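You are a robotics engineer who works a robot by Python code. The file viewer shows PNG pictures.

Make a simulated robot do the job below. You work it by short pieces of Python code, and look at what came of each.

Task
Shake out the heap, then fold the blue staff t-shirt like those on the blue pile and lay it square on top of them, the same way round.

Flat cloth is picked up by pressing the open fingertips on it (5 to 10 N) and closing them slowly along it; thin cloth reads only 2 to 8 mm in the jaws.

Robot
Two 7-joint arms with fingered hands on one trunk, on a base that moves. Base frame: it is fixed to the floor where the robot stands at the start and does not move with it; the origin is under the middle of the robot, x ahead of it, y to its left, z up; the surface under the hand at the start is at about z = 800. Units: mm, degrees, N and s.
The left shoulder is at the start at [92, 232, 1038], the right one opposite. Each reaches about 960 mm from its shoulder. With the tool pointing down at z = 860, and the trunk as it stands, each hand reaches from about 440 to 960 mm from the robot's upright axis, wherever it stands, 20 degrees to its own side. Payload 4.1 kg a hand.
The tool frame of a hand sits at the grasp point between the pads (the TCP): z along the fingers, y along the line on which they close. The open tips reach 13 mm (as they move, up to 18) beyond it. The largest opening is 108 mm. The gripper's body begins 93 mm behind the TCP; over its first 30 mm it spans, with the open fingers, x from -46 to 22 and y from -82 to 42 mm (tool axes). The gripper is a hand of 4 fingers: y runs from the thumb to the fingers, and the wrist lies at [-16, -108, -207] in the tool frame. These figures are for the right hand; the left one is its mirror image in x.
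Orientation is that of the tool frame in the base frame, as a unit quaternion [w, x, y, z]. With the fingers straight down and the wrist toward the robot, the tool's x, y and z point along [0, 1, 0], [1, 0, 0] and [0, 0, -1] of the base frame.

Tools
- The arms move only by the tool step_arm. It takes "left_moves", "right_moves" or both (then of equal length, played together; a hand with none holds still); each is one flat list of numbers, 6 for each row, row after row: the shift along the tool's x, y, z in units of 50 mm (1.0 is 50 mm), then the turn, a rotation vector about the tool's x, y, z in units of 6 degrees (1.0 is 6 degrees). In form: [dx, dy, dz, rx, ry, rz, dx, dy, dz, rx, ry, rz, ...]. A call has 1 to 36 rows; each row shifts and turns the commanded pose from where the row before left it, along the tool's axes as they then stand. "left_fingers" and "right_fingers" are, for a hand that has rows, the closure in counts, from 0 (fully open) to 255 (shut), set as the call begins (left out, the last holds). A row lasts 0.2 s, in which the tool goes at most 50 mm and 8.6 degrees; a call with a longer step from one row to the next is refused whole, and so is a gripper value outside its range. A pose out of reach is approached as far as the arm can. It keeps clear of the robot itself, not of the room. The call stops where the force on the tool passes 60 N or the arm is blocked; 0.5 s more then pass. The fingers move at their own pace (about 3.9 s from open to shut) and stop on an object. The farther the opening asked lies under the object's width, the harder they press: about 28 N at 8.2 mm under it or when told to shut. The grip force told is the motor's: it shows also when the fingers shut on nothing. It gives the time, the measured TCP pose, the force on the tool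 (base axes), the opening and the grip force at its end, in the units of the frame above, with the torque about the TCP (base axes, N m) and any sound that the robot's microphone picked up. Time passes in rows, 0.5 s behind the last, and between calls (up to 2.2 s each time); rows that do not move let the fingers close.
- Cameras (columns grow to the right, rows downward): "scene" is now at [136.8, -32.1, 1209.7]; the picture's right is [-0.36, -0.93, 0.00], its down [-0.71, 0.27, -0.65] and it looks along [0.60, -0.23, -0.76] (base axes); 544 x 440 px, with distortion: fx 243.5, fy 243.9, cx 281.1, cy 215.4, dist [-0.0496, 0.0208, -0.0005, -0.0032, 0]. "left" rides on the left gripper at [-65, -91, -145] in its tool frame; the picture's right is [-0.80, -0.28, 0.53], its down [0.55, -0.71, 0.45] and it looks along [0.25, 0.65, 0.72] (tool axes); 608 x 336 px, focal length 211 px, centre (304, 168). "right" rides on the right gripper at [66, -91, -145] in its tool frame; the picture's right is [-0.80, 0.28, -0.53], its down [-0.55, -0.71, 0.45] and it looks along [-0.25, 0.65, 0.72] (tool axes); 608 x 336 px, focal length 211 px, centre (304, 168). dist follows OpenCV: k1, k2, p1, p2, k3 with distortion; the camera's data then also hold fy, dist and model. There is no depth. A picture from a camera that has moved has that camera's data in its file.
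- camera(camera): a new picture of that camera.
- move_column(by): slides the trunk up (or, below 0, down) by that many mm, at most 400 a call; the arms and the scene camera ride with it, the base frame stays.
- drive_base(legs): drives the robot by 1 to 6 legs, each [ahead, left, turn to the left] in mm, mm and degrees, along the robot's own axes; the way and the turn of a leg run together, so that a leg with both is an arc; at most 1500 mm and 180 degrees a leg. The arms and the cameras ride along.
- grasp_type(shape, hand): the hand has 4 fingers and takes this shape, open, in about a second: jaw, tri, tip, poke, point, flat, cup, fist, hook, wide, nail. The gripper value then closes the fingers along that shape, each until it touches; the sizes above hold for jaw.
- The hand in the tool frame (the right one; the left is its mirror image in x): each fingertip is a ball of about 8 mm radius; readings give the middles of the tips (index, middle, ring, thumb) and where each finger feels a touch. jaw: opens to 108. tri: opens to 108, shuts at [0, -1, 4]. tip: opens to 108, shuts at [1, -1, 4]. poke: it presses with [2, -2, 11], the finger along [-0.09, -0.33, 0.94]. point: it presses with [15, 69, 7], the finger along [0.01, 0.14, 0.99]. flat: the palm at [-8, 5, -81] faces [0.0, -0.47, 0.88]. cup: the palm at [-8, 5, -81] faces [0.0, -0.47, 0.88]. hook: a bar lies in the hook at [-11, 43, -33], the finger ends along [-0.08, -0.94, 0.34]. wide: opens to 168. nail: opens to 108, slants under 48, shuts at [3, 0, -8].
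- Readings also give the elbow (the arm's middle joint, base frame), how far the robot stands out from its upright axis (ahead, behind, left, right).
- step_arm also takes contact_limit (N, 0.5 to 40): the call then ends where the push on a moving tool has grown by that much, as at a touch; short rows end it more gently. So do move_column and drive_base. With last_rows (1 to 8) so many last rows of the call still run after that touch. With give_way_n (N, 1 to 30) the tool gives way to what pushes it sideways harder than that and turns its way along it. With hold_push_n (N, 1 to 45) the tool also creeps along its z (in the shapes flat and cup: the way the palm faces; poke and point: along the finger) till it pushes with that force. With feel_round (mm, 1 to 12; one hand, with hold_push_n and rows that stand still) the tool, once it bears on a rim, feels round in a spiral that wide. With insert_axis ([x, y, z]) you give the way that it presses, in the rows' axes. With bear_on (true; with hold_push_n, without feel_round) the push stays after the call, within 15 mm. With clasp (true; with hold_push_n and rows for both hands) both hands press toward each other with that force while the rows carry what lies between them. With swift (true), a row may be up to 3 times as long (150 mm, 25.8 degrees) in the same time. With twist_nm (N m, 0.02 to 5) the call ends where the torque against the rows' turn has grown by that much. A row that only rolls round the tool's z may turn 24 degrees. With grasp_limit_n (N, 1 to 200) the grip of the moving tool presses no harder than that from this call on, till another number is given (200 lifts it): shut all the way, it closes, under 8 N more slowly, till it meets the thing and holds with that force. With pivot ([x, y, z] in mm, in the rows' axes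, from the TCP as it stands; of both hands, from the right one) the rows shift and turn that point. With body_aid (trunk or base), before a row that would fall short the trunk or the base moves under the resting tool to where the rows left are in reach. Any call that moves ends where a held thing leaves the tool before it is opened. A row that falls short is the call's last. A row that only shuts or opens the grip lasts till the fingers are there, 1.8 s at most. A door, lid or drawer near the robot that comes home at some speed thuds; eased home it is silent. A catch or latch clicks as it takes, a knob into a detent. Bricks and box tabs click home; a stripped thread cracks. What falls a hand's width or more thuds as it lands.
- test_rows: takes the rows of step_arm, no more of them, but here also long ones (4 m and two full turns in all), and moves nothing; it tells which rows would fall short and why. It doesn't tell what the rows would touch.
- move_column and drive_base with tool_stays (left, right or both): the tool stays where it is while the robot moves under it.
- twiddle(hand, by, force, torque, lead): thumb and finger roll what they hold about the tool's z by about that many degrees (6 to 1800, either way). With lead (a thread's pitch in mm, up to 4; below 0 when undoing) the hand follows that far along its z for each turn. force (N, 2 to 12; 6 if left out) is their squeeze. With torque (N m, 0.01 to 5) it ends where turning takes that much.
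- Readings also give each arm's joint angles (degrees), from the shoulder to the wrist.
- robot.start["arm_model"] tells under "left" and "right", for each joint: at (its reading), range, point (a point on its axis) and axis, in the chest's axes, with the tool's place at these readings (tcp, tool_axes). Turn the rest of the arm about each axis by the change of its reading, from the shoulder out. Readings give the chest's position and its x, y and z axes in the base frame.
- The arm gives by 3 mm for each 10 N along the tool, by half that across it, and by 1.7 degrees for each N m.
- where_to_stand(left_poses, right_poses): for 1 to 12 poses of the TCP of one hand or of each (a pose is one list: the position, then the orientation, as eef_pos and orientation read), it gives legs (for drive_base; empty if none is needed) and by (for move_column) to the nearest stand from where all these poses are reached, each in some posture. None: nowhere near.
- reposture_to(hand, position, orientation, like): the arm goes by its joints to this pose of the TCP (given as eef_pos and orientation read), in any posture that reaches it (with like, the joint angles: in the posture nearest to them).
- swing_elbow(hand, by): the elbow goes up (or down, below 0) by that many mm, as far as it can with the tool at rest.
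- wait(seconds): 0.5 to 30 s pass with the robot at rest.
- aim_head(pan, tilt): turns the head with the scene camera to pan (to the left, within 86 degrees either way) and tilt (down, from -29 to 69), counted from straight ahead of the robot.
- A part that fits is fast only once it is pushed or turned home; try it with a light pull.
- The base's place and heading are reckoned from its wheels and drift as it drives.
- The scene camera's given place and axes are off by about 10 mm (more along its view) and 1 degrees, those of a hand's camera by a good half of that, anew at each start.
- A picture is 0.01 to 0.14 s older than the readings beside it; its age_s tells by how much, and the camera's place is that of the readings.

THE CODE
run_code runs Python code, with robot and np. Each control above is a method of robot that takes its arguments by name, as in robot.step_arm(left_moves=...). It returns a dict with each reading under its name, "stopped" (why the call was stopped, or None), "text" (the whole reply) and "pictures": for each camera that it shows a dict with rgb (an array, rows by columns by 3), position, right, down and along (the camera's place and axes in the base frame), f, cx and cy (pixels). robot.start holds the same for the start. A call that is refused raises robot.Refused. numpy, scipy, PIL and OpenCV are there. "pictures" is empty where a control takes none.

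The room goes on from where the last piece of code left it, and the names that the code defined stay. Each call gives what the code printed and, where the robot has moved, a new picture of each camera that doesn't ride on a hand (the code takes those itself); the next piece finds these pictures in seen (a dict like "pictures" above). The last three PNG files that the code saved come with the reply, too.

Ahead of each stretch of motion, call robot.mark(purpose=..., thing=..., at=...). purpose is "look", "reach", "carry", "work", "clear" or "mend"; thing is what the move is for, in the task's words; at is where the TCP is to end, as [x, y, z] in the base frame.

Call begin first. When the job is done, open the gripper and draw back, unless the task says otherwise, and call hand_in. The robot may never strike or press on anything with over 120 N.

Request:
begin()

```text
The code runs in /workdir/runs/start0.
time: 0.0
left_eef_pos: [676.4, 180.2, 1130.0]
left_orientation: [-0.001, 0.707, 0.707, 0.001]
left_wrist_force: [0.0, 0.0, 0.0]
left_torque: [0.0, 0.0, 0.0]
left_gripper_width: 107.8
left_finger_force: 0.2
left_shape: jaw
left_fingertips: [[-9.2, 60.9, 4.0], [10.9, 62.0, 3.5], [28.1, 62.2, -0.5], [6.9, -60.6, 1.7]]
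left_joint angles: [97.2, 58.1, -52.6, 100.3, 78.0, -98.0, 60.9]
left_elbow: [393.0, 437.0, 1161.0]
right_eef_pos: [574.1, -301.3, 1051.6]
right_orientation: [-0.001, 0.707, 0.707, 0.0]
right_wrist_force: [0.0, 0.0, 0.0]
right_torque: [0.0, 0.0, 0.0]
right_gripper_width: 108.0
right_finger_force: 0.2
right_shape: jaw
right_fingertips: [[9.0, 60.9, 4.6], [-9.8, 61.6, 4.3], [-27.7, 61.9, 0.0], [-7.0, -61.0, 1.5]]
right_joint angles: [73.1, 76.4, -29.3, 102.8, -100.5, 97.5, -140.6]
right_elbow: [299.0, -552.0, 1091.0]
trunk travel left (down, up): [-521.0, 419.0]
robot x, y, heading: [4.4, -1.1, -0.0]
stands out: [760.0, 290.0, 510.0, 630.0]
chest position: [4.3, -0.7, 1014.4]
chest axes: [[1.0, 0.0, -0.0042], [0.0, 1.0, 0.0007], [0.0042, -0.0007, 1.0]]
head pan, tilt: [-21.0, 49.3]
at 0 s; pictures: scene
```

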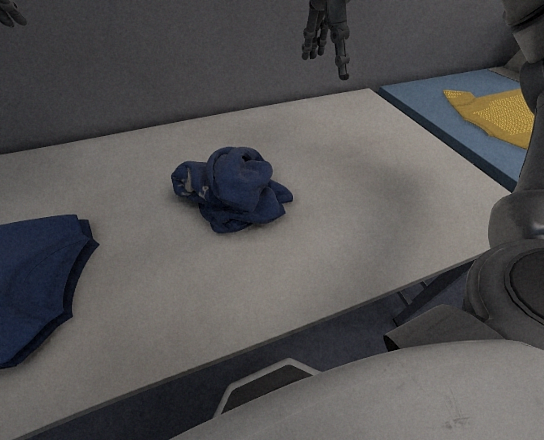

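```python
import numpy as np, cv2
from PIL import Image
print({k:v for k,v in robot.start.items() if k not in('pictures','text')})
p=robot.start['pictures']['scene']
print({k:v for k,v in p.items() if k!='rgb'})
for c in ['left','right']:
    r=robot.camera(camera=c)
    q=r['pictures'][c]
    print({k:v for k,v in q.items() if k!='rgb'})
    Image.fromarray(q['rgb']).resize((1216,672),Image.LANCZOS).save(c+'.png')
Image.fromarray(p['rgb']).resize((1088,880),Image.LANCZOS).save('s.png')
```

```text
{'stopped': None, 'time': 0.0, 'left_eef_pos': [676.4, 180.2, 1130.0], 'left_orientation': [-0.001, 0.707, 0.707, 0.001], 'left_wrist_force': [0.0, 0.0, 0.0], 'left_torque': [0.0, 0.0, 0.0], 'left_gripper_width': 107.8, 'left_finger_force': 0.2, 'left_shape': 'jaw', 'left_fingertips': [[-9.2, 60.9, 4.0], [10.9, 62.0, 3.5], [28.1, 62.2, -0.5], [6.9, -60.6, 1.7]], 'left_joint angles': [97.2, 58.1, -52.6, 100.3, 78.0, -98.0, 60.9], 'left_elbow': [393.0, 437.0, 1161.0], 'right_eef_pos': [574.1, -301.3, 1051.6], 'right_orientation': [-0.001, 0.707, 0.707, 0.0], 'right_wrist_force': [0.0, 0.0, 0.0], 'right_torque': [0.0, 0.0, 0.0], 'right_gripper_width': 108.0, 'right_finger_force': 0.2, 'right_shape': 'jaw', 'right_fingertips': [[9.0, 60.9, 4.6], [-9.8, 61.6, 4.3], [-27.7, 61.9, 0.0], [-7.0, -61.0, 1.5]], 'right_joint angles': [73.1, 76.4, -29.3, 102.8, -100.5, 97.5, -140.6], 'right_elbow': [299.0, -552.0, 1091.0], 'trunk travel left (down, up)': [-521.0, 419.0], 'robot x, y, heading': [4.4, -1.1, -0.0], 'stands out': [760.0, 290.0, 510.0, 630.0], 'chest position': [4.3, -0.7, 1014.4], 'chest axes': [[1.0, 0.0, -0.0042], [0.0, 1.0, 0.0007], [0.0042, -0.0007, 1.0]], 'head pan, tilt': [-21.0, 49.3], 'arm_model': {'left': {'at': [97.15, 58.12, -52.63, 100.29, 77.98, -97.99, 60.85], 'range':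 [[-66.0, 170.0], [-23.0, 147.0], [-147.0, 147.0], [2.0, 144.0], [-164.0, 164.0], [-115.0, 115.0], [-172.0, 172.0]], 'point': [[65.7, 166.3, 0.5], [87.2, 232.7, 23.9], [173.2, 301.4, 56.8], [387.6, 437.5, 148.0], [444.8, 360.4, 202.2], [557.0, 198.0, 327.4], [590.4, 198.0, 283.7]], 'axis': [[0.0012, -0.9555, -0.2949], [-0.1285, -0.2926, 0.9476], [-0.7484, -0.5983, -0.2862], [0.4971, -0.2202, -0.8393], [-0.2984, 0.8649, -0.4037], [-0.6934, -0.4871, -0.531], [-0.6081, 0.0, 0.7939]], 'slides': [False, False, False, False, False, False, False], 'tcp': [666.8, 181.7, 121.3], 'tool_axes': [[0.0, 1.0, -0.0001], [1.0, 0.0, 0.0078], [0.0078, -0.0001, -1.0]]}, 'right': {'at': [73.1, 76.44, -29.3, 102.78, -100.54, 97.46, -140.59], 'range': [[-66.0, 170.0], [-23.0, 147.0], [-147.0, 147.0], [2.0, 144.0], [-164.0, 164.0], [-115.0, 115.0], [-172.0, 172.0]], 'point': [[65.7, -165.0, 0.7], [86.5, -234.0, 15.6], [142.6, -333.4, 28.7], [294.2, -551.0, 78.6], [369.7, -507.9, 146.5], [455.6, -316.1, 248.9], [489.0, -316.1, 205.2]], 'axis': [[-0.0012, -0.9551, 0.2962], [-0.2869, -0.2834, -0.9151], [0.4887, -0.8649, 0.1146], [-0.5781, -0.2226, 0.785], [0.5292, 0.6301, 0.5684], [-0.505, 0.7721, -0.3858], [0.6074, 0.0003, -0.7944]], 'slides': [False, False, False, False, False, False, False], 'tcp': [565.2, -299.9, 42.7], 'tool_axes': [[-0.0008, 1.0, -0.0002], [1.0, 0.0008, 0.007], [0.007, -0.0002, -1.0]]}}}
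{'position': array([ 136.8,  -32.1, 1209.7]), 'right': array([-3.587e-01, -9.335e-01,  9.000e-04]), 'down': array([-0.7109,  0.2725, -0.6484]), 'along': array([ 0.605 , -0.2332, -0.7613]), 'f': 243.5, 'cx': 281.1, 'cy': 215.4, 'fy': 243.9, 'dist': array([-0.0496,  0.0208, -0.0005, -0.0032,  0.    ]), 'model': 'radial', 'age_s': 0.026}
{'position': array([ 585. ,  114.3, 1274.5]), 'right': array([-0.2844, -0.7969, -0.533 ]), 'down': array([-0.7059,  0.5502, -0.4461]), 'along': array([ 0.6488,  0.2494, -0.7189]), 'f': 211.4, 'cx': 304.0, 'cy': 168.0, 'age_s': 0.046}
{'position': array([ 483.5, -235.2, 1196.3]), 'right': array([ 0.2842, -0.7983,  0.5309]), 'down': array([-0.7065, -0.5488, -0.4469]), 'along': array([ 0.6481, -0.2481, -0.72  ]), 'f': 211.4, 'cx': 304.0, 'cy': 168.0, 'age_s': 0.03}
at 0 s; pictures: left.png, right.png, s.png
```

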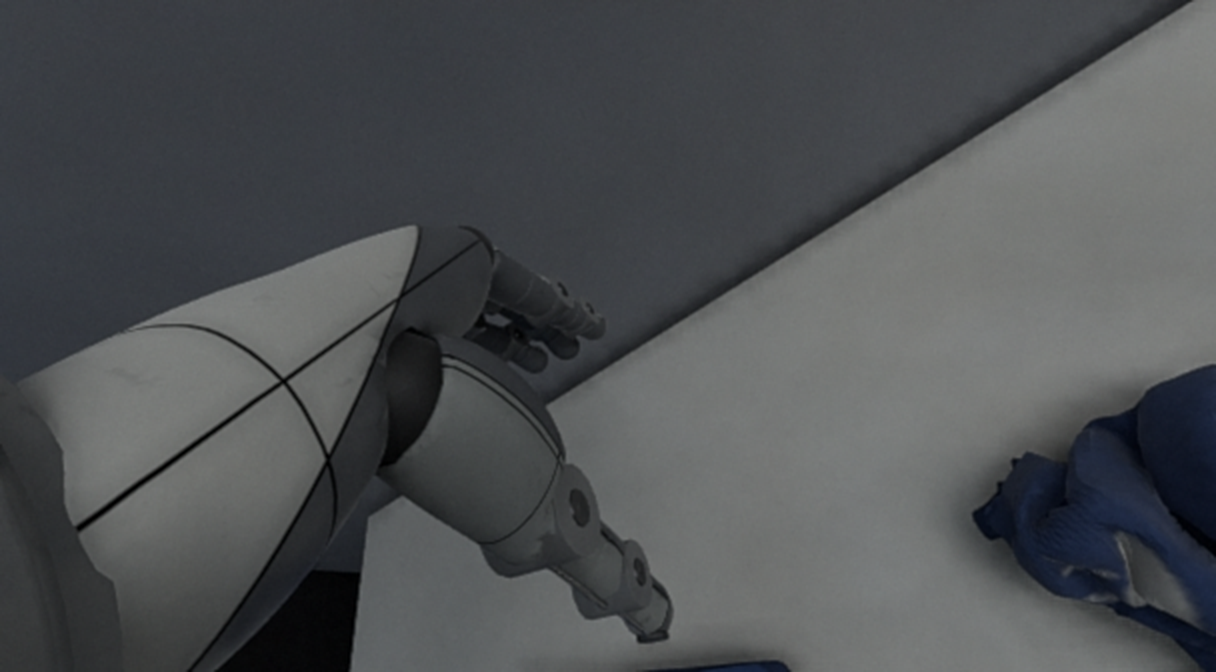

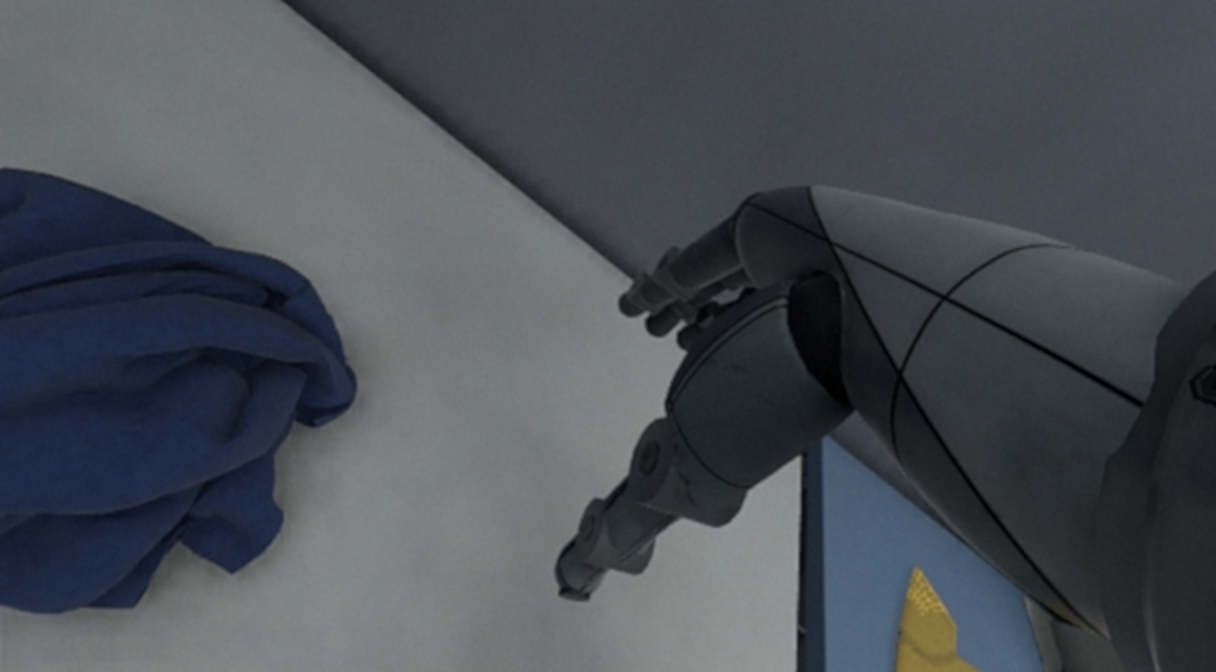

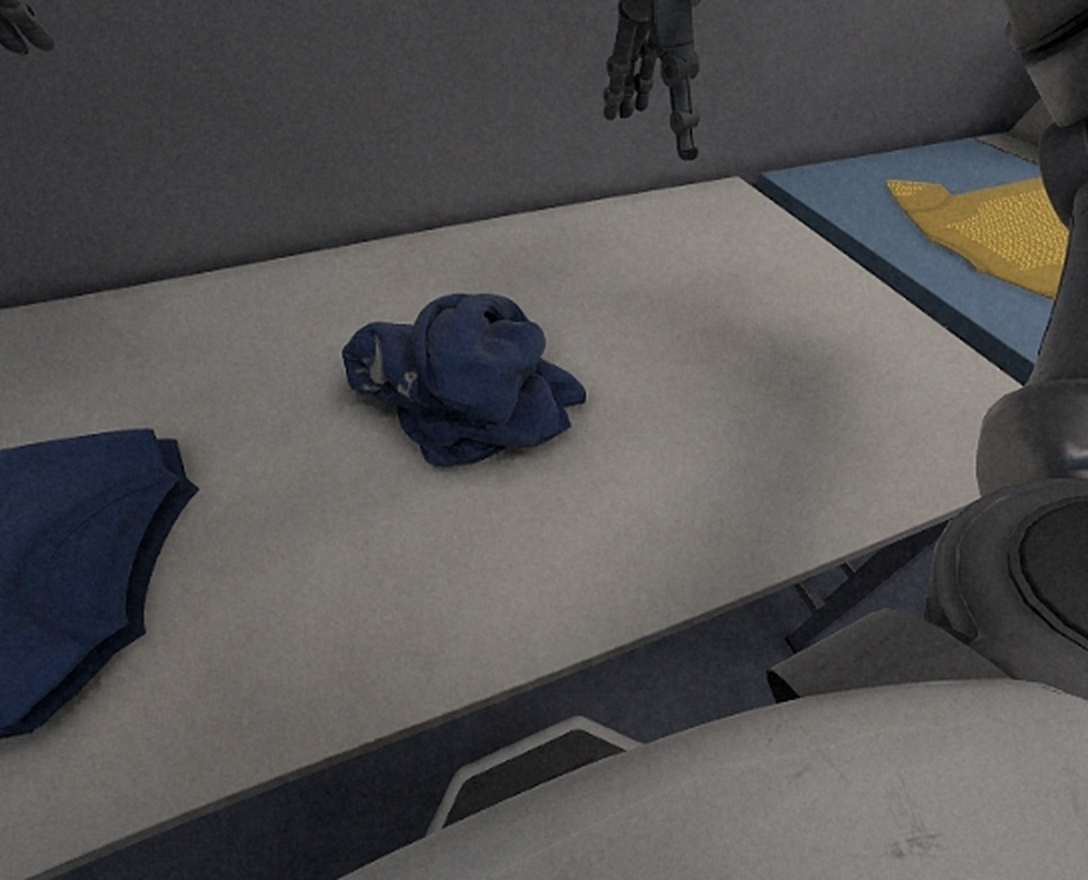

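```python
from scipy.spatial.transform import Rotation as Rot, Slerp
def cam_K(p):
    return np.array([[p['f'],0,p['cx']],[0,p.get('fy',p['f']),p['cy']],[0,0,1.]]), np.array(p.get('dist',np.zeros(5)),float)
def cam_R(p):
    return np.array([p['right'],p['down'],p['along']],float)
def proj(p,P):
    P=np.asarray(P,float).reshape(-1,3); K,d=cam_K(p)
    X=(P-np.array(p['position']))@cam_R(p).T
    z=np.maximum(X[:,2],1e-3)
    x=X[:,0]/z;y=X[:,1]/z;r2=x*x+y*y
    k=1+d[0]*r2+d[1]*r2*r2+d[4]*r2**3
    xd=x*k+2*d[2]*x*y+d[3]*(r2+2*x*x); yd=y*k+d[2]*(r2+2*y*y)+2*d[3]*x*y
    uv=np.stack([K[0,0]*xd+K[0,2],K[1,1]*yd+K[1,2]],1)
    uv[(X[:,2]<1)|(r2>4.5)]=-1000
    return uv
def ray(p,u,v):
    K,d=cam_K(p)
    n=cv2.undistortPoints(np.array([[[u,v]]],float),K,d)[0,0]
    r=cam_R(p).T@np.array([n[0],n[1],1]); return r/np.linalg.norm(r)
def unproj(p,u,v,z=800):
    r=ray(p,u,v); o=np.array(p['position']); return o+r*(z-o[2])/r[2]
def tri(obs):
    A=np.zeros((3,3));b=np.zeros(3)
    for p,u,v in obs:
        r=ray(p,u,v);M=np.eye(3)-np.outer(r,r);A+=M;b+=M@np.array(p['position'])
    X=np.linalg.solve(A,b)
    return X,[np.round(proj(p,X)[0]-[u,v],1) for p,u,v in obs]
def bright(im,g=0.7):
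    return (255*(im/255.)**g).astype(np.uint8)
def ortho(p,xr=(250,1050),yr=(-800,800),z=800,s=1.0,name=None,g=0.7,grid=100):
    xs=np.arange(xr[1],xr[0],-1/s); ys=np.arange(yr[1],yr[0],-1/s)
    X,Y=np.meshgrid(xs,ys,indexing='ij')
    uv=proj(p,np.stack([X.ravel(),Y.ravel(),np.full(X.size,z)],1)).reshape(X.shape+(2,)).astype(np.float32)
    im=cv2.remap(p['rgb'],uv[...,0],uv[...,1],cv2.INTER_CUBIC)
    im=bright(im,g).copy()
    if grid:
        ov=im.copy()
        for x in range(int(np.ceil(xr[0]/grid))*grid,xr[1]+1,grid):
            r=int((xr[1]-x)*s); cv2.line(ov,(0,r),(im.shape[1],r),(255,255,0),1); cv2.putText(im,str(x),(2,r-2),0,0.4,(255,60,60),1);cv2.putText(ov,str(x),(2,r-2),0,0.4,(255,60,60),1)
        for y in range(int(np.ceil(yr[0]/grid))*grid,yr[1]+1,grid):
            c=int((yr[1]-y)*s); cv2.line(ov,(c,0),(c,im.shape[0]),(255,255,0),1); cv2.putText(im,str(y),(c+2,12),0,0.4,(255,60,60),1);cv2.putText(ov,str(y),(c+2,12),0,0.4,(255,60,60),1)
        im=cv2.addWeighted(im,0.75,ov,0.25,0)
    if name: Image.fromarray(im).save(name)
    return im
def show(p,name,k=2,box=None,g=0.7):
    im=bright(p['rgb'],g)
    if box: im=im[box[1]:box[3],box[0]:box[2]]
    Image.fromarray(im).resize((int(im.shape[1]*k),int(im.shape[0]*k)),Image.LANCZOS).save(name)
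def cam(c): return robot.camera(camera=c)['pictures'][c]
def avgcam(c,n=4):
    ps=[cam(c) for i in range(n)]
    p=dict(ps[-1]); p['rgb']=np.mean([q['rgb'].astype(float) for q in ps],0).round().astype(np.uint8); return p
S0=avgcam('scene'); L0=avgcam('left'); R0=avgcam('right')
robot.mark(purpose='look',thing='the blue pile',at=[676,180,1130])
r=robot.aim_head(pan=25,tilt=50)
print(r['text'])
S1=avgcam('scene')
show(S1,'s.png')
ortho(S1,name='o1.png',s=0.8,yr=(-600,1100))
ortho(S0,name='o0.png',s=0.8,yr=(-1100,600))
```

```text
time: 1.5
left_eef_pos: [675.8, 180.2, 1130.2]
left_orientation: [-0.001, 0.707, 0.707, 0.0]
left_wrist_force: [0.2, 0.3, 0.1]
left_torque: [0.06, 0.11, 0.02]
left_gripper_width: 107.8
left_finger_force: 0.1
left_shape: jaw
left_fingertips: [[-9.2, 60.9, 4.0], [10.9, 62.0, 3.5], [28.1, 62.2, -0.5], [6.9, -60.6, 1.7]]
left_joint angles: [97.2, 58.1, -52.6, 100.3, 78.1, -98.1, 60.9]
left_elbow: [392.0, 437.0, 1161.0]
right_eef_pos: [574.4, -301.6, 1051.6]
right_orientation: [-0.001, 0.707, 0.707, 0.0]
right_wrist_force: [-0.2, 0.1, 0.0]
right_torque: [-0.02, -0.02, 0.01]
right_gripper_width: 108.0
right_finger_force: 0.1
right_shape: jaw
right_fingertips: [[9.0, 60.9, 4.6], [-9.8, 61.6, 4.3], [-27.7, 61.9, 0.0], [-7.0, -61.0, 1.5]]
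right_joint angles: [73.1, 76.4, -29.3, 102.7, -100.5, 97.4, -140.7]
right_elbow: [299.0, -552.0, 1091.0]
trunk travel left (down, up): [-521.0, 419.0]
robot x, y, heading: [4.4, -1.1, -0.0]
stands out: [760.0, 290.0, 510.0, 630.0]
chest position: [4.3, -0.7, 1014.4]
chest axes: [[1.0, 0.0, -0.0042], [0.0, 1.0, 0.0006], [0.0042, -0.0006, 1.0]]
head pan, tilt: [24.9, 50.0]
at 2 s; pictures: scene, s.png, o1.png, o0.png
```

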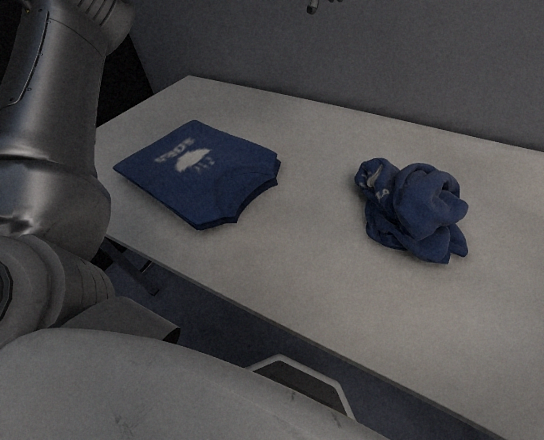

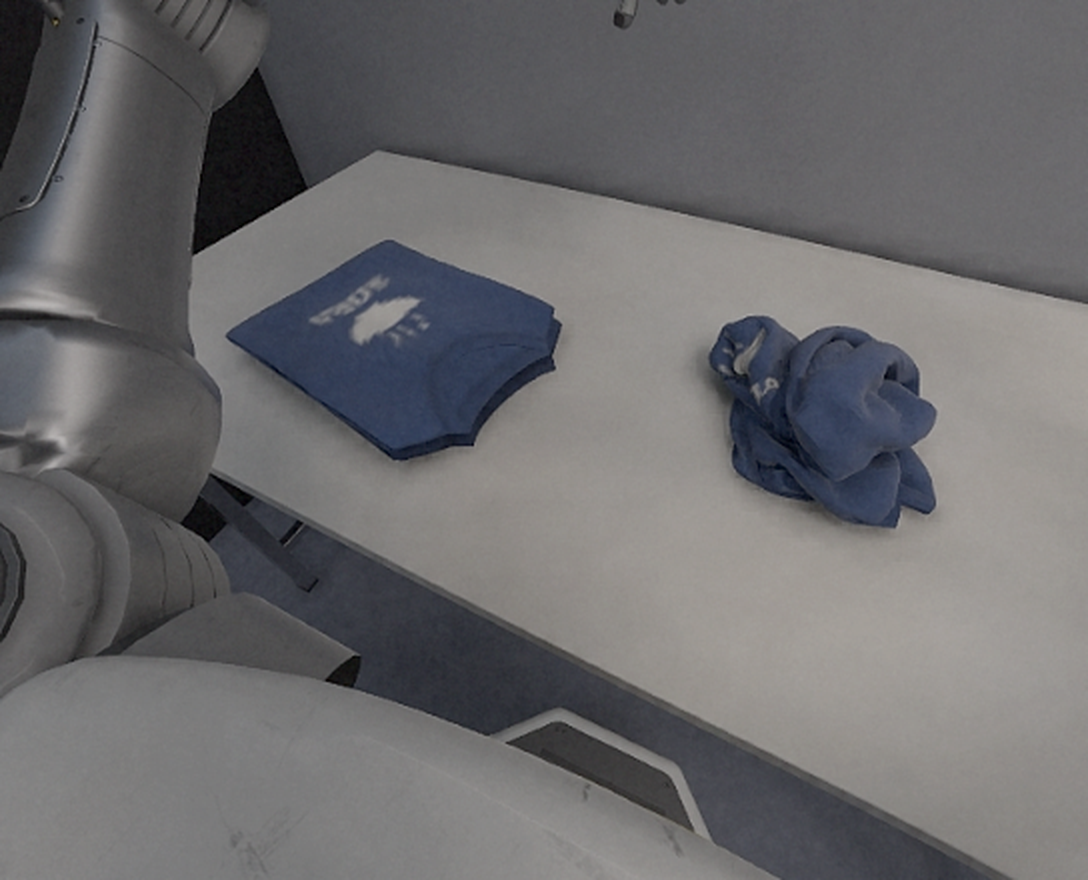

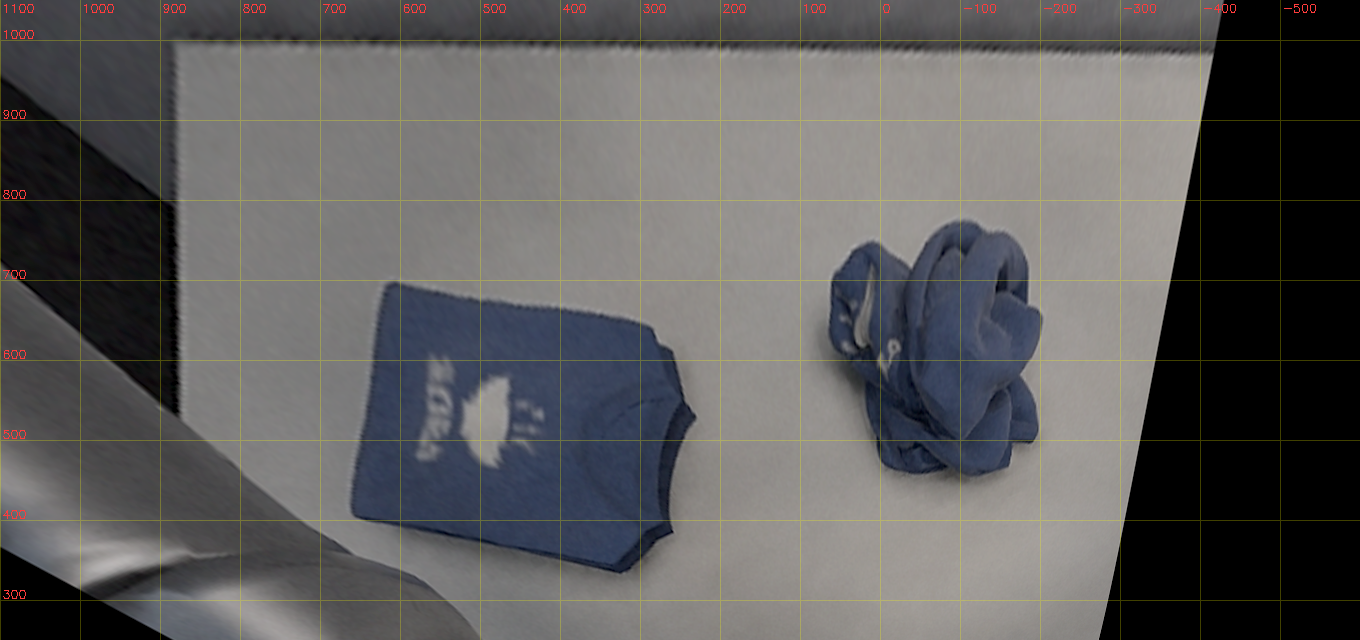

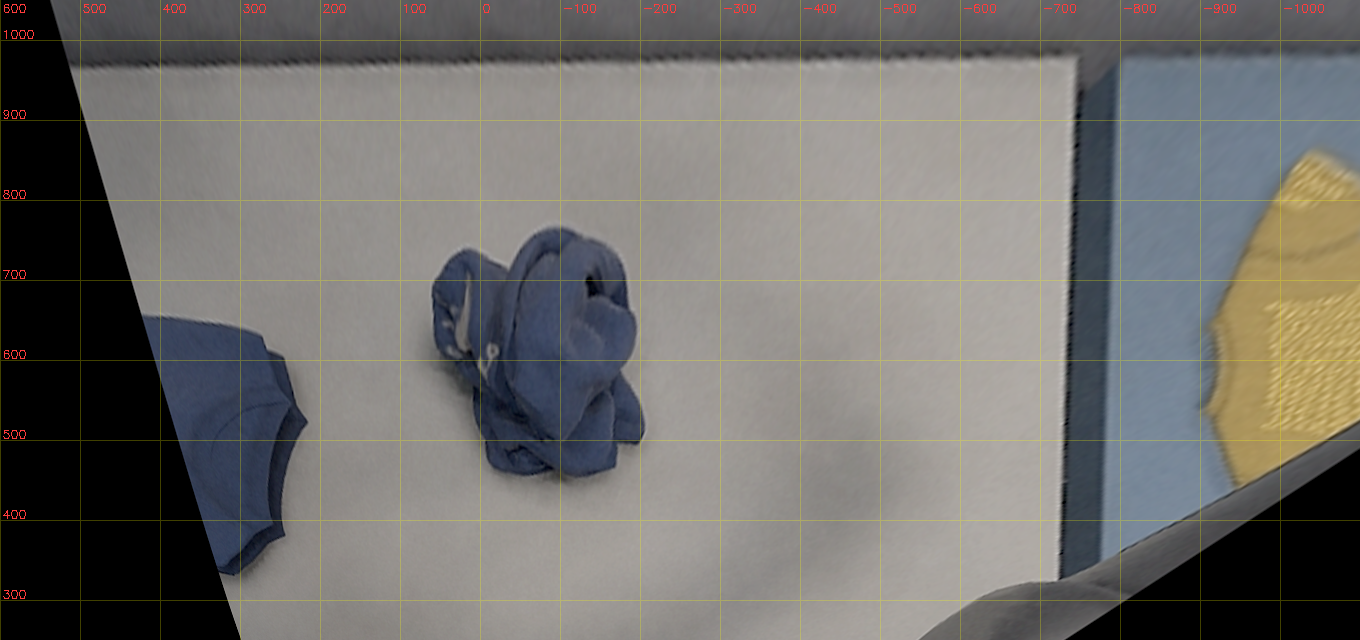

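```python
S1=avgcam('scene',12)
show(S1,'a.png',k=6,box=(100,105,300,245),g=0.55)
show(S1,'b.png',k=7,box=(340,145,485,275),g=0.55)
ortho(S1,name='o1.png',s=0.8,xr=(100,1050),yr=(-600,1100))
```

```text
at 2 s; pictures: a.png, b.png, o1.png
```

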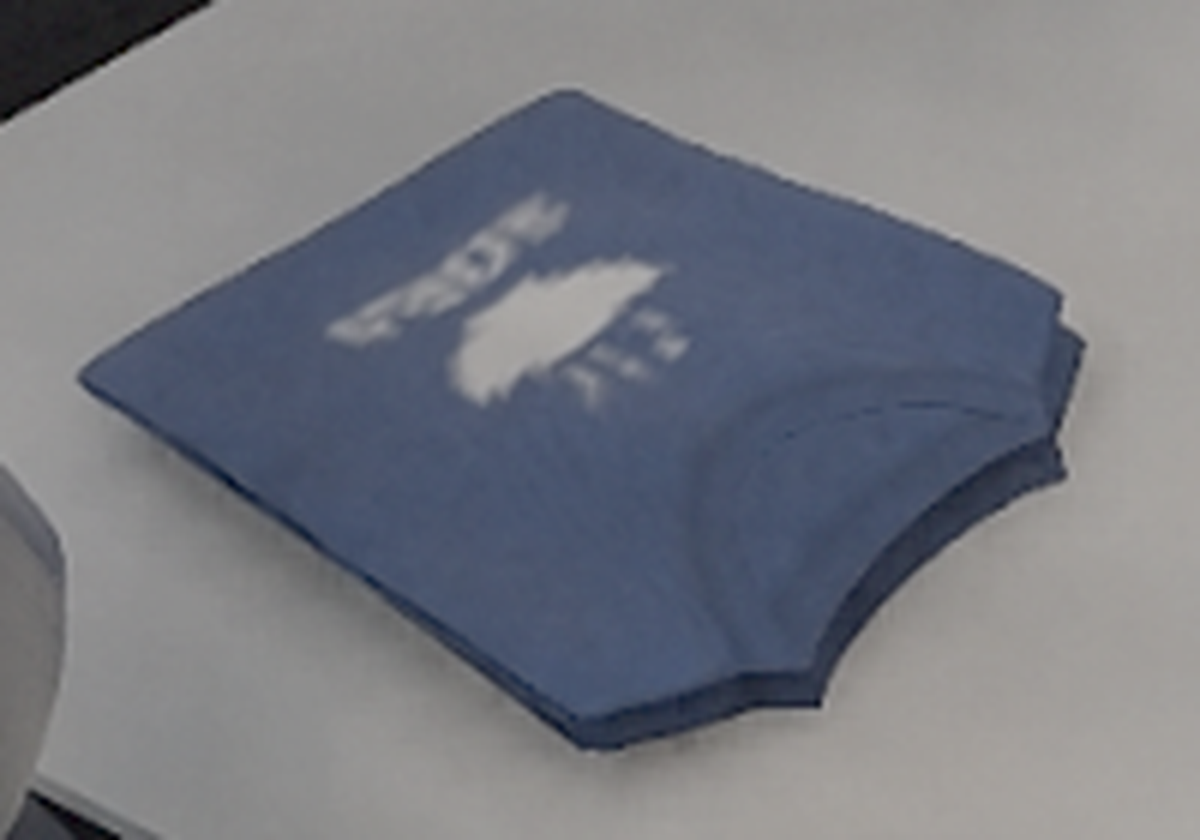

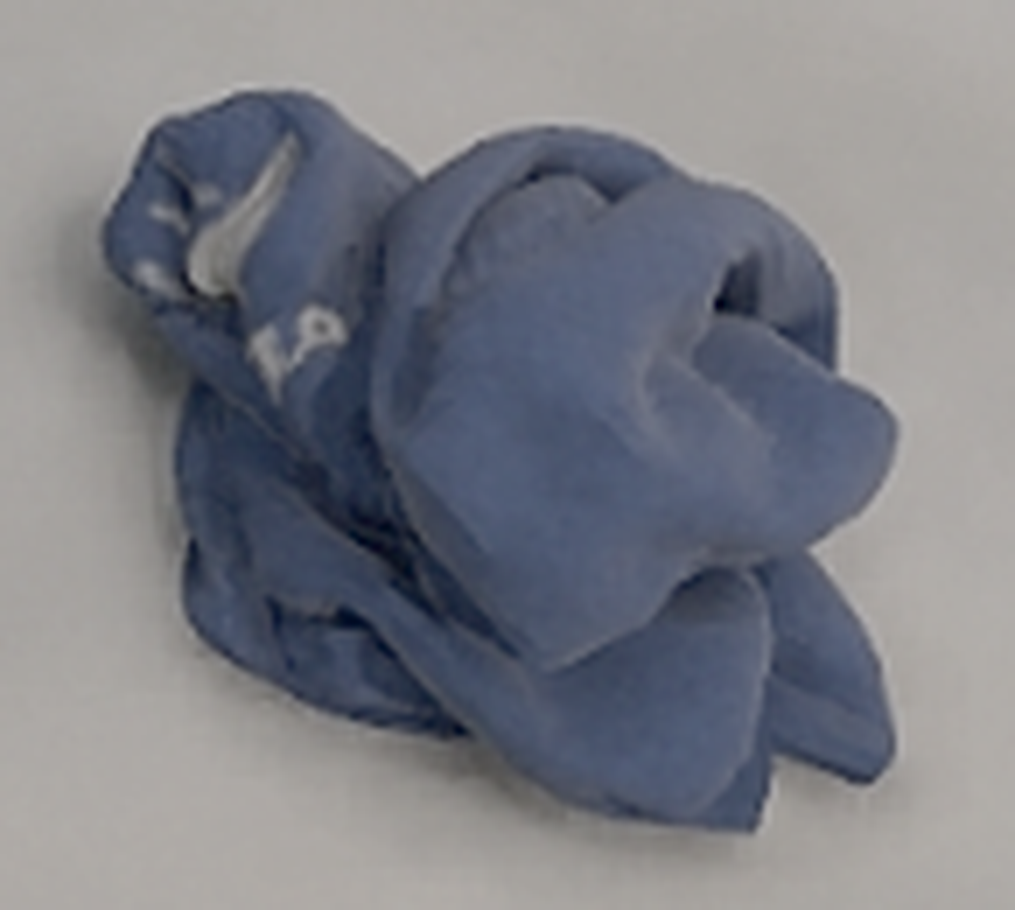

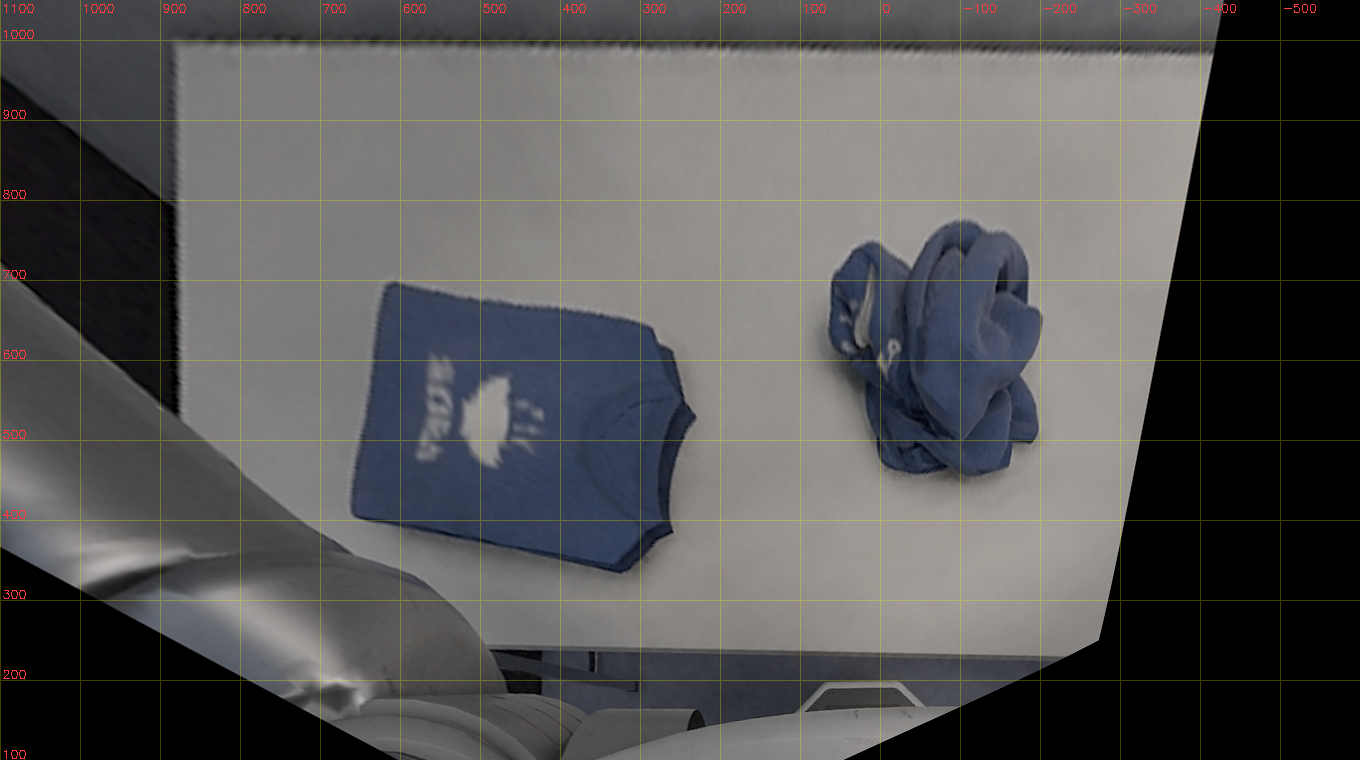

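```python
R0=avgcam('right',10); L0=avgcam('left',10)
show(R0,'a.png',k=4,box=(0,70,220,336),g=0.45)
show(L0,'b.png',k=5,box=(460,160,608,336),g=0.45)
show(S0,'c.png',k=8,box=(160,135,305,245),g=0.5)
```

```text
at 2 s; pictures: a.png, b.png, c.png
```

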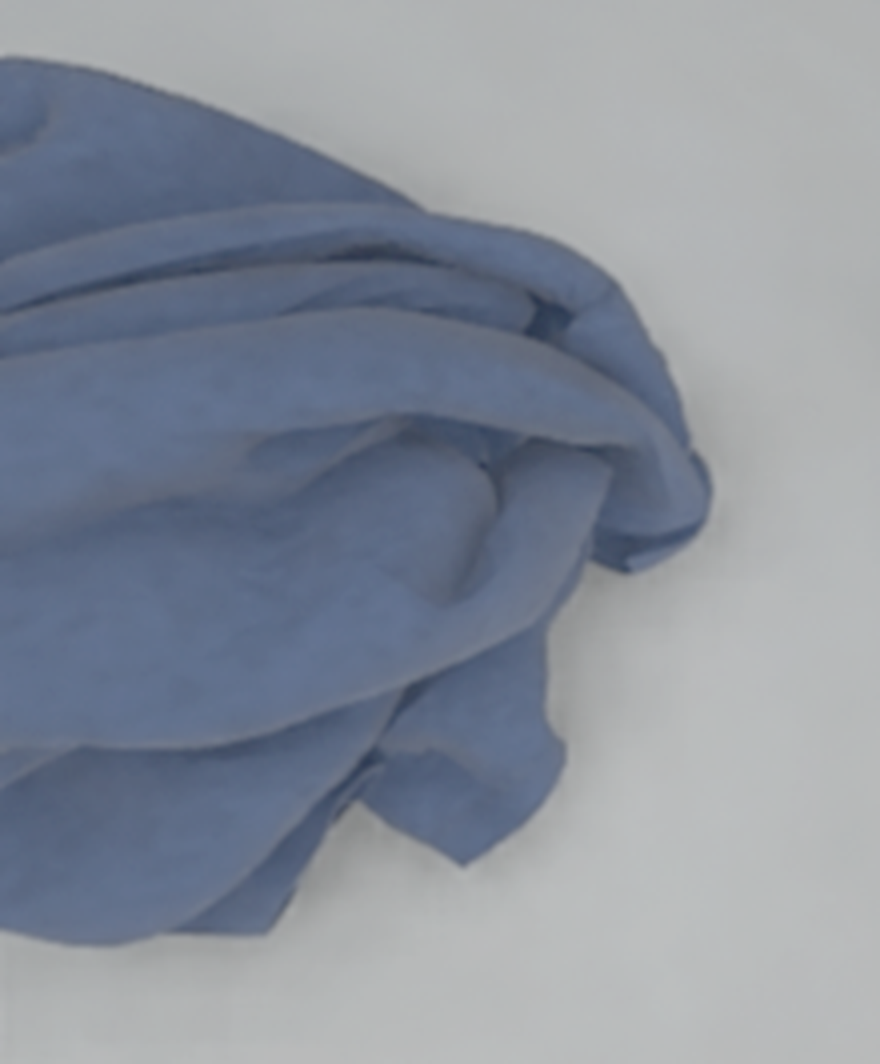

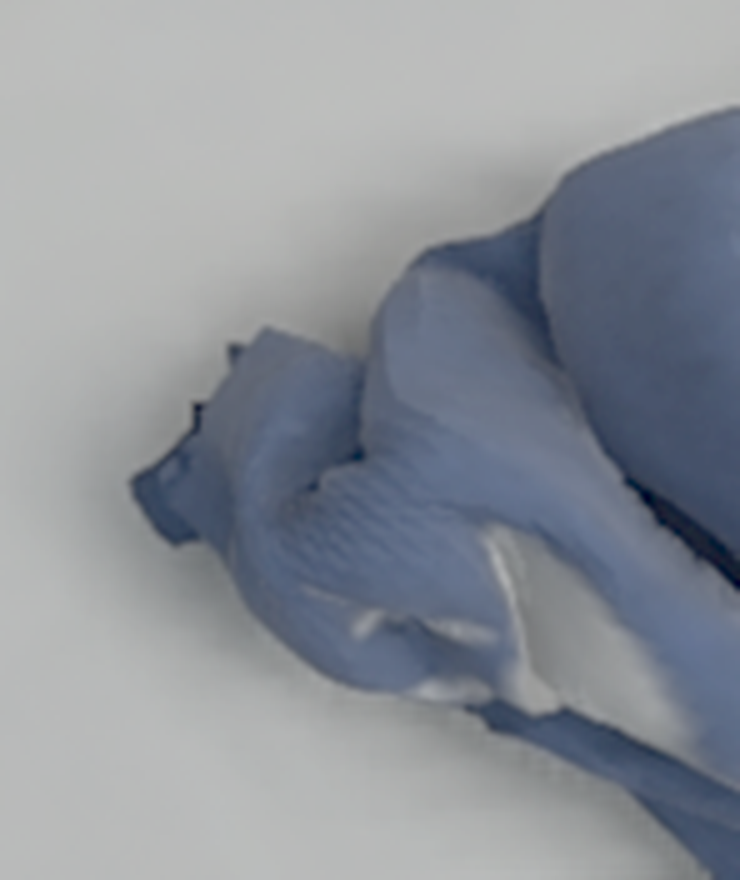

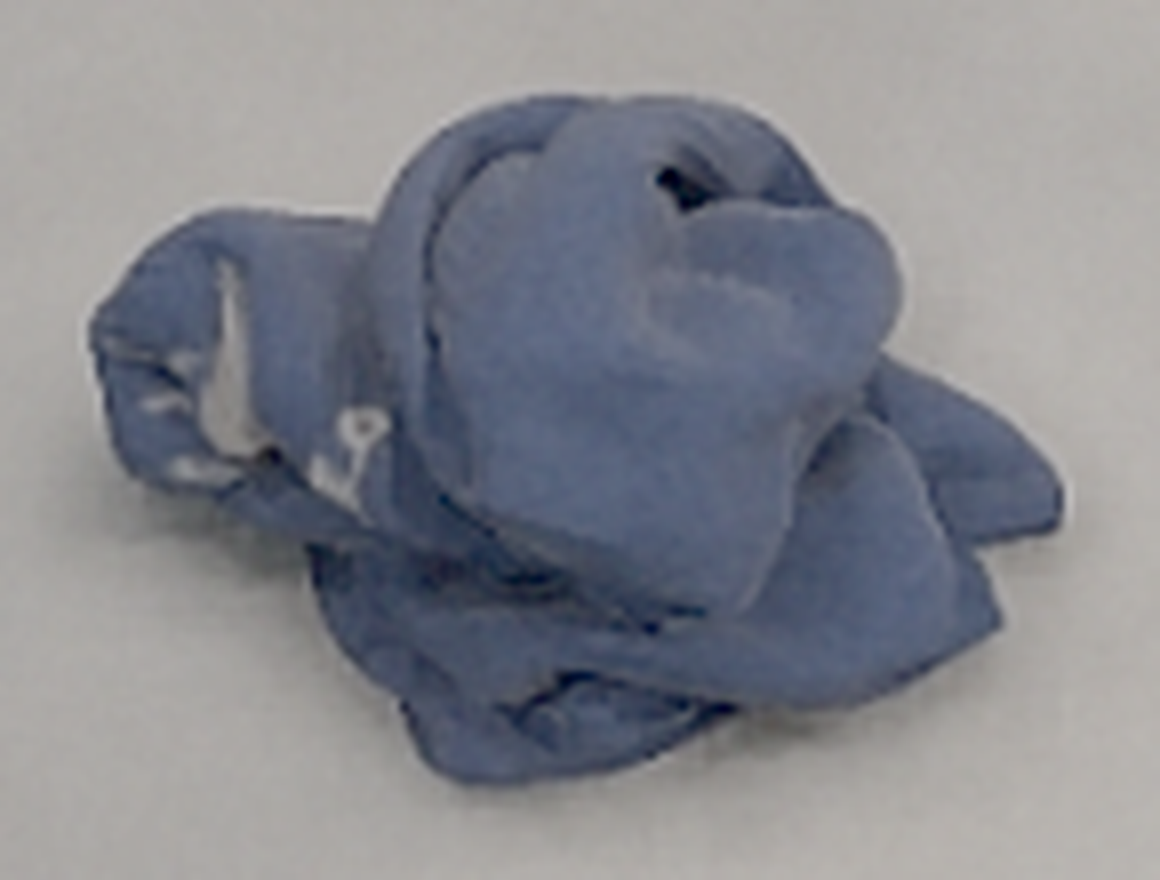

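```python
import time
def zp(u,v,k,o): return (u/k+o[0]-0.5, v/k+o[1]-0.5)
for a,b,c in [((150,275),(195,468),(450,690)),((295,140),(225,262),(490,535)),((215,290),(245,452),(535,705))]:
    print(tri([(S1,*zp(*a,7,(340,145))),(S0,*zp(*b,8,(160,135))),(L0,*zp(*c,5,(460,160)))]))
for uv in [(132,485),(175,545),(265,330),(235,345)]:
    print([unproj(L0,*zp(*uv,5,(460,160)),z).round() for z in (805,840)])
print('corners',tri([(S1,*zp(875,785,7,(340,145))),(S0,*zp(1058,530,8,(160,135))),(R0,*zp(465,865,4,(0,70)))]))
print('corners',tri([(S1,*zp(755,830,7,(340,145))),(S0,*zp(1000,625,8,(160,135))),(R0,*zp(270,935,4,(0,70)))]))
print('table corner',tri([(S0,369,88.5),(R0,403,225)]))

RD=np.array([[0,1,0],[1,0,0],[0,0,-1.]])
def Rz(a): return Rot.from_euler('z',a,degrees=True).as_matrix()
def Ry(a): return Rot.from_euler('y',a,degrees=True).as_matrix()
def Rx(a): return Rot.from_euler('x',a,degrees=True).as_matrix()
def ori(yaw=0,pitch=0,roll=0):
    # pitch>0: fingers point forward (away from wrist); roll>0: fingers point to the left
    return Rz(yaw)@Ry(-pitch)@Rx(roll)@RD
def q2R(q): return Rot.from_quat([q[1],q[2],q[3],q[0]]).as_matrix()
def R2q(R):
    q=Rot.from_matrix(R).as_quat(); return [q[3],q[0],q[1],q[2]]
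ST=dict(r)
def upd(r):
    global ST
    for k,v in r.items():
        if k!='pictures': ST[k]=v
    return r
def pose(h): return np.array(ST[h+'_eef_pos'],float), q2R(ST[h+'_orientation'])
def brief(r):
    print('t',r.get('time'),'stopped',r.get('stopped'))
    for h in('left','right'):
        if h+'_eef_pos' in r:
            R=q2R(r[h+'_orientation'])
            print(h,r[h+'_eef_pos'],'z',R[:,2].round(2),'y',R[:,1].round(2),'F',r[h+'_wrist_force'],'w',r[h+'_gripper_width'],'g',r[h+'_finger_force'],'J',r[h+'_joint angles'],'elb',r.get(h+'_elbow'))
    known=('time','left_eef','left_ori','left_wrist','left_torque','left_gripper','left_finger_f','left_shape','left_fingert','left_joint','left_elbow','right_eef','right_ori','right_wrist','right_torque','right_gripper','right_finger_f','right_shape','right_fingert','right_joint','right_elbow','stands','chest axes','head')
    for l in r['text'].split('\n'):
        if not l.startswith(known): print('  ',l)
def path(start,wps,n):
    # start:(p,R); wps: list of (p,R); n: list of row counts per segment
    out=[];p0,R0_=start
    for (p1,R1),k in zip(wps,n):
        p1=np.array(p1,float)
        if R1 is None: R1=R0_
        sl=Slerp([0,1],Rot.from_matrix([R0_,R1]))
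        for i in range(1,k+1):
            out.append((p0+(p1-p0)*i/k, sl(i/k).as_matrix()))
        p0,R0_=p1,R1
    return out
def torows(start,poses):
    rows=[];p0,R0_=start
    for p,R in poses:
        rows+=list(R0_.T@(p-p0)/50)+list(Rot.from_matrix(R0_.T@R).as_rotvec(degrees=True)/6)
        p0,R0_=p,R
    return [float(x) for x in rows]
def nrows(a,b,v=40,w=7.5):
    R1=a[1] if b[1] is None else b[1]
    return max(1,int(np.ceil(max(np.linalg.norm(np.array(b[0])-a[0])/v, np.degrees(Rot.from_matrix(a[1].T@R1).magnitude())/w))))
def plan(L=None,R=None,v=40,w=7.5,n=None,starts=None):
    W={'left':L,'right':R}; W={h:x for h,x in W.items() if x}
    S={h:(starts[h] if starts and h in starts else pose(h)) for h in W}
    for h in W:
        cur=S[h][1];ww=[]
        for p,Rr in W[h]:
            cur=cur if Rr is None else Rr; ww.append((np.array(p,float),cur))
        W[h]=ww
    m=len(next(iter(W.values())))
    if n is None:
        vs=v if hasattr(v,'__len__') else [v]*m
        n=[max(nrows(([S[h]]+W[h])[i],W[h][i],vs[i],w) for h in W) for i in range(m)]
    return {h+'_moves':torows(S[h],path(S[h],W[h],n)) for h in W}
def test(L=None,R=None,**k):
    a=plan(L,R,**k); print('rows',len(next(iter(a.values())))//6); print(robot.test_rows(**a)['text'])
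def go(L=None,R=None,v=40,w=7.5,n=None,lf=None,rf=None,starts=None,quiet=False,**k):
    a=plan(L,R,v,w,n,starts)
    N=len(next(iter(a.values())))//6
    if lf is not None: k['left_fingers']=int(lf)
    if rf is not None: k['right_fingers']=int(rf)
    for i in range(0,N,36):
        r=upd(robot.step_arm(**{h:x[i*6:(i+36)*6] for h,x in a.items()},**k))
        if r['stopped']: break
    if not quiet: brief(r)
    return r
test(L=[([660,50,960],ori(-20))])
```

```text
(array([553.83849488,  31.76931588, 852.86645173]), [array([4.7, 1.8]), array([-2.6, -0.3]), array([-4.9,  2.3])])
(array([579.1199088 ,   8.39889761, 895.24081648]), [array([3.2, 1.5]), array([-2.4, -0.4]), array([-2.9,  1. ])])
(array([547.63667987,  17.1396949 , 858.79785991]), [array([2.5, 1.4]), array([-2.2, -0.2]), array([-1.8,  0.3])])
[array([621.,  44., 805.]), array([619.,  49., 840.])]
[array([603.,  46., 805.]), array([602.,  51., 840.])]
[array([645., -19., 805.]), array([640.,  -9., 840.])]
[array([644.,  -9., 805.]), array([640.,   0., 840.])]
corners (array([ 486.17829733, -190.57249268,  810.45999194]), [array([2.7, 2. ]), array([-0.8,  0.2]), array([-0.6, -2.9])])
corners (array([ 456.84664948, -160.90578807,  811.66837925]), [array([3.5, 2.2]), array([-1.1,  0.7]), array([-0.7, -4. ])])
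table corner (array([ 762.7862871 , -580.83244567,  910.38448656]), [array([ 5.1, -3.5]), array([-7.9, -3.4])])
rows 6
every row is in reach
left fingertips at the last pose, as now bent (base frame): [[714.0, 22.0, 957.0], [721.0, 39.0, 957.0], [728.0, 56.0, 961.0], [605.0, 78.0, 959.0]]
at 2 s; pictures: scene
```

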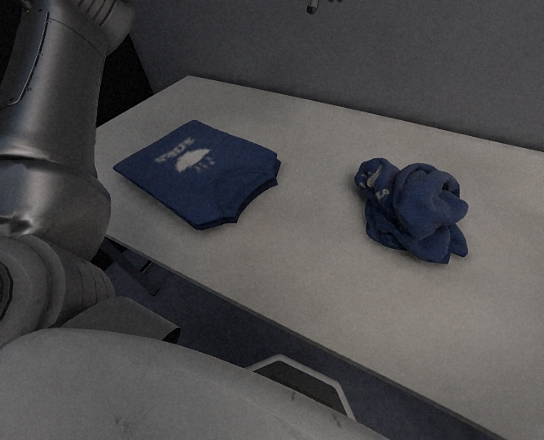

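```python
ortho(R0,xr=(400,750),yr=(-300,0),z=812,s=2.5,name='a.png',g=0.45,grid=50)
ortho(S0,xr=(400,750),yr=(-300,0),z=812,s=2.5,name='b.png',g=0.5,grid=50)
test(R=[([500,-215,930],ori(10))])
```

```text
rows 5
every row is in reach
right fingertips at the last pose, as now bent (base frame): [[557.0, -195.0, 927.0], [561.0, -213.0, 927.0], [565.0, -231.0, 931.0], [440.0, -232.0, 929.0]]
at 2 s; pictures: scene, a.png, b.png
```

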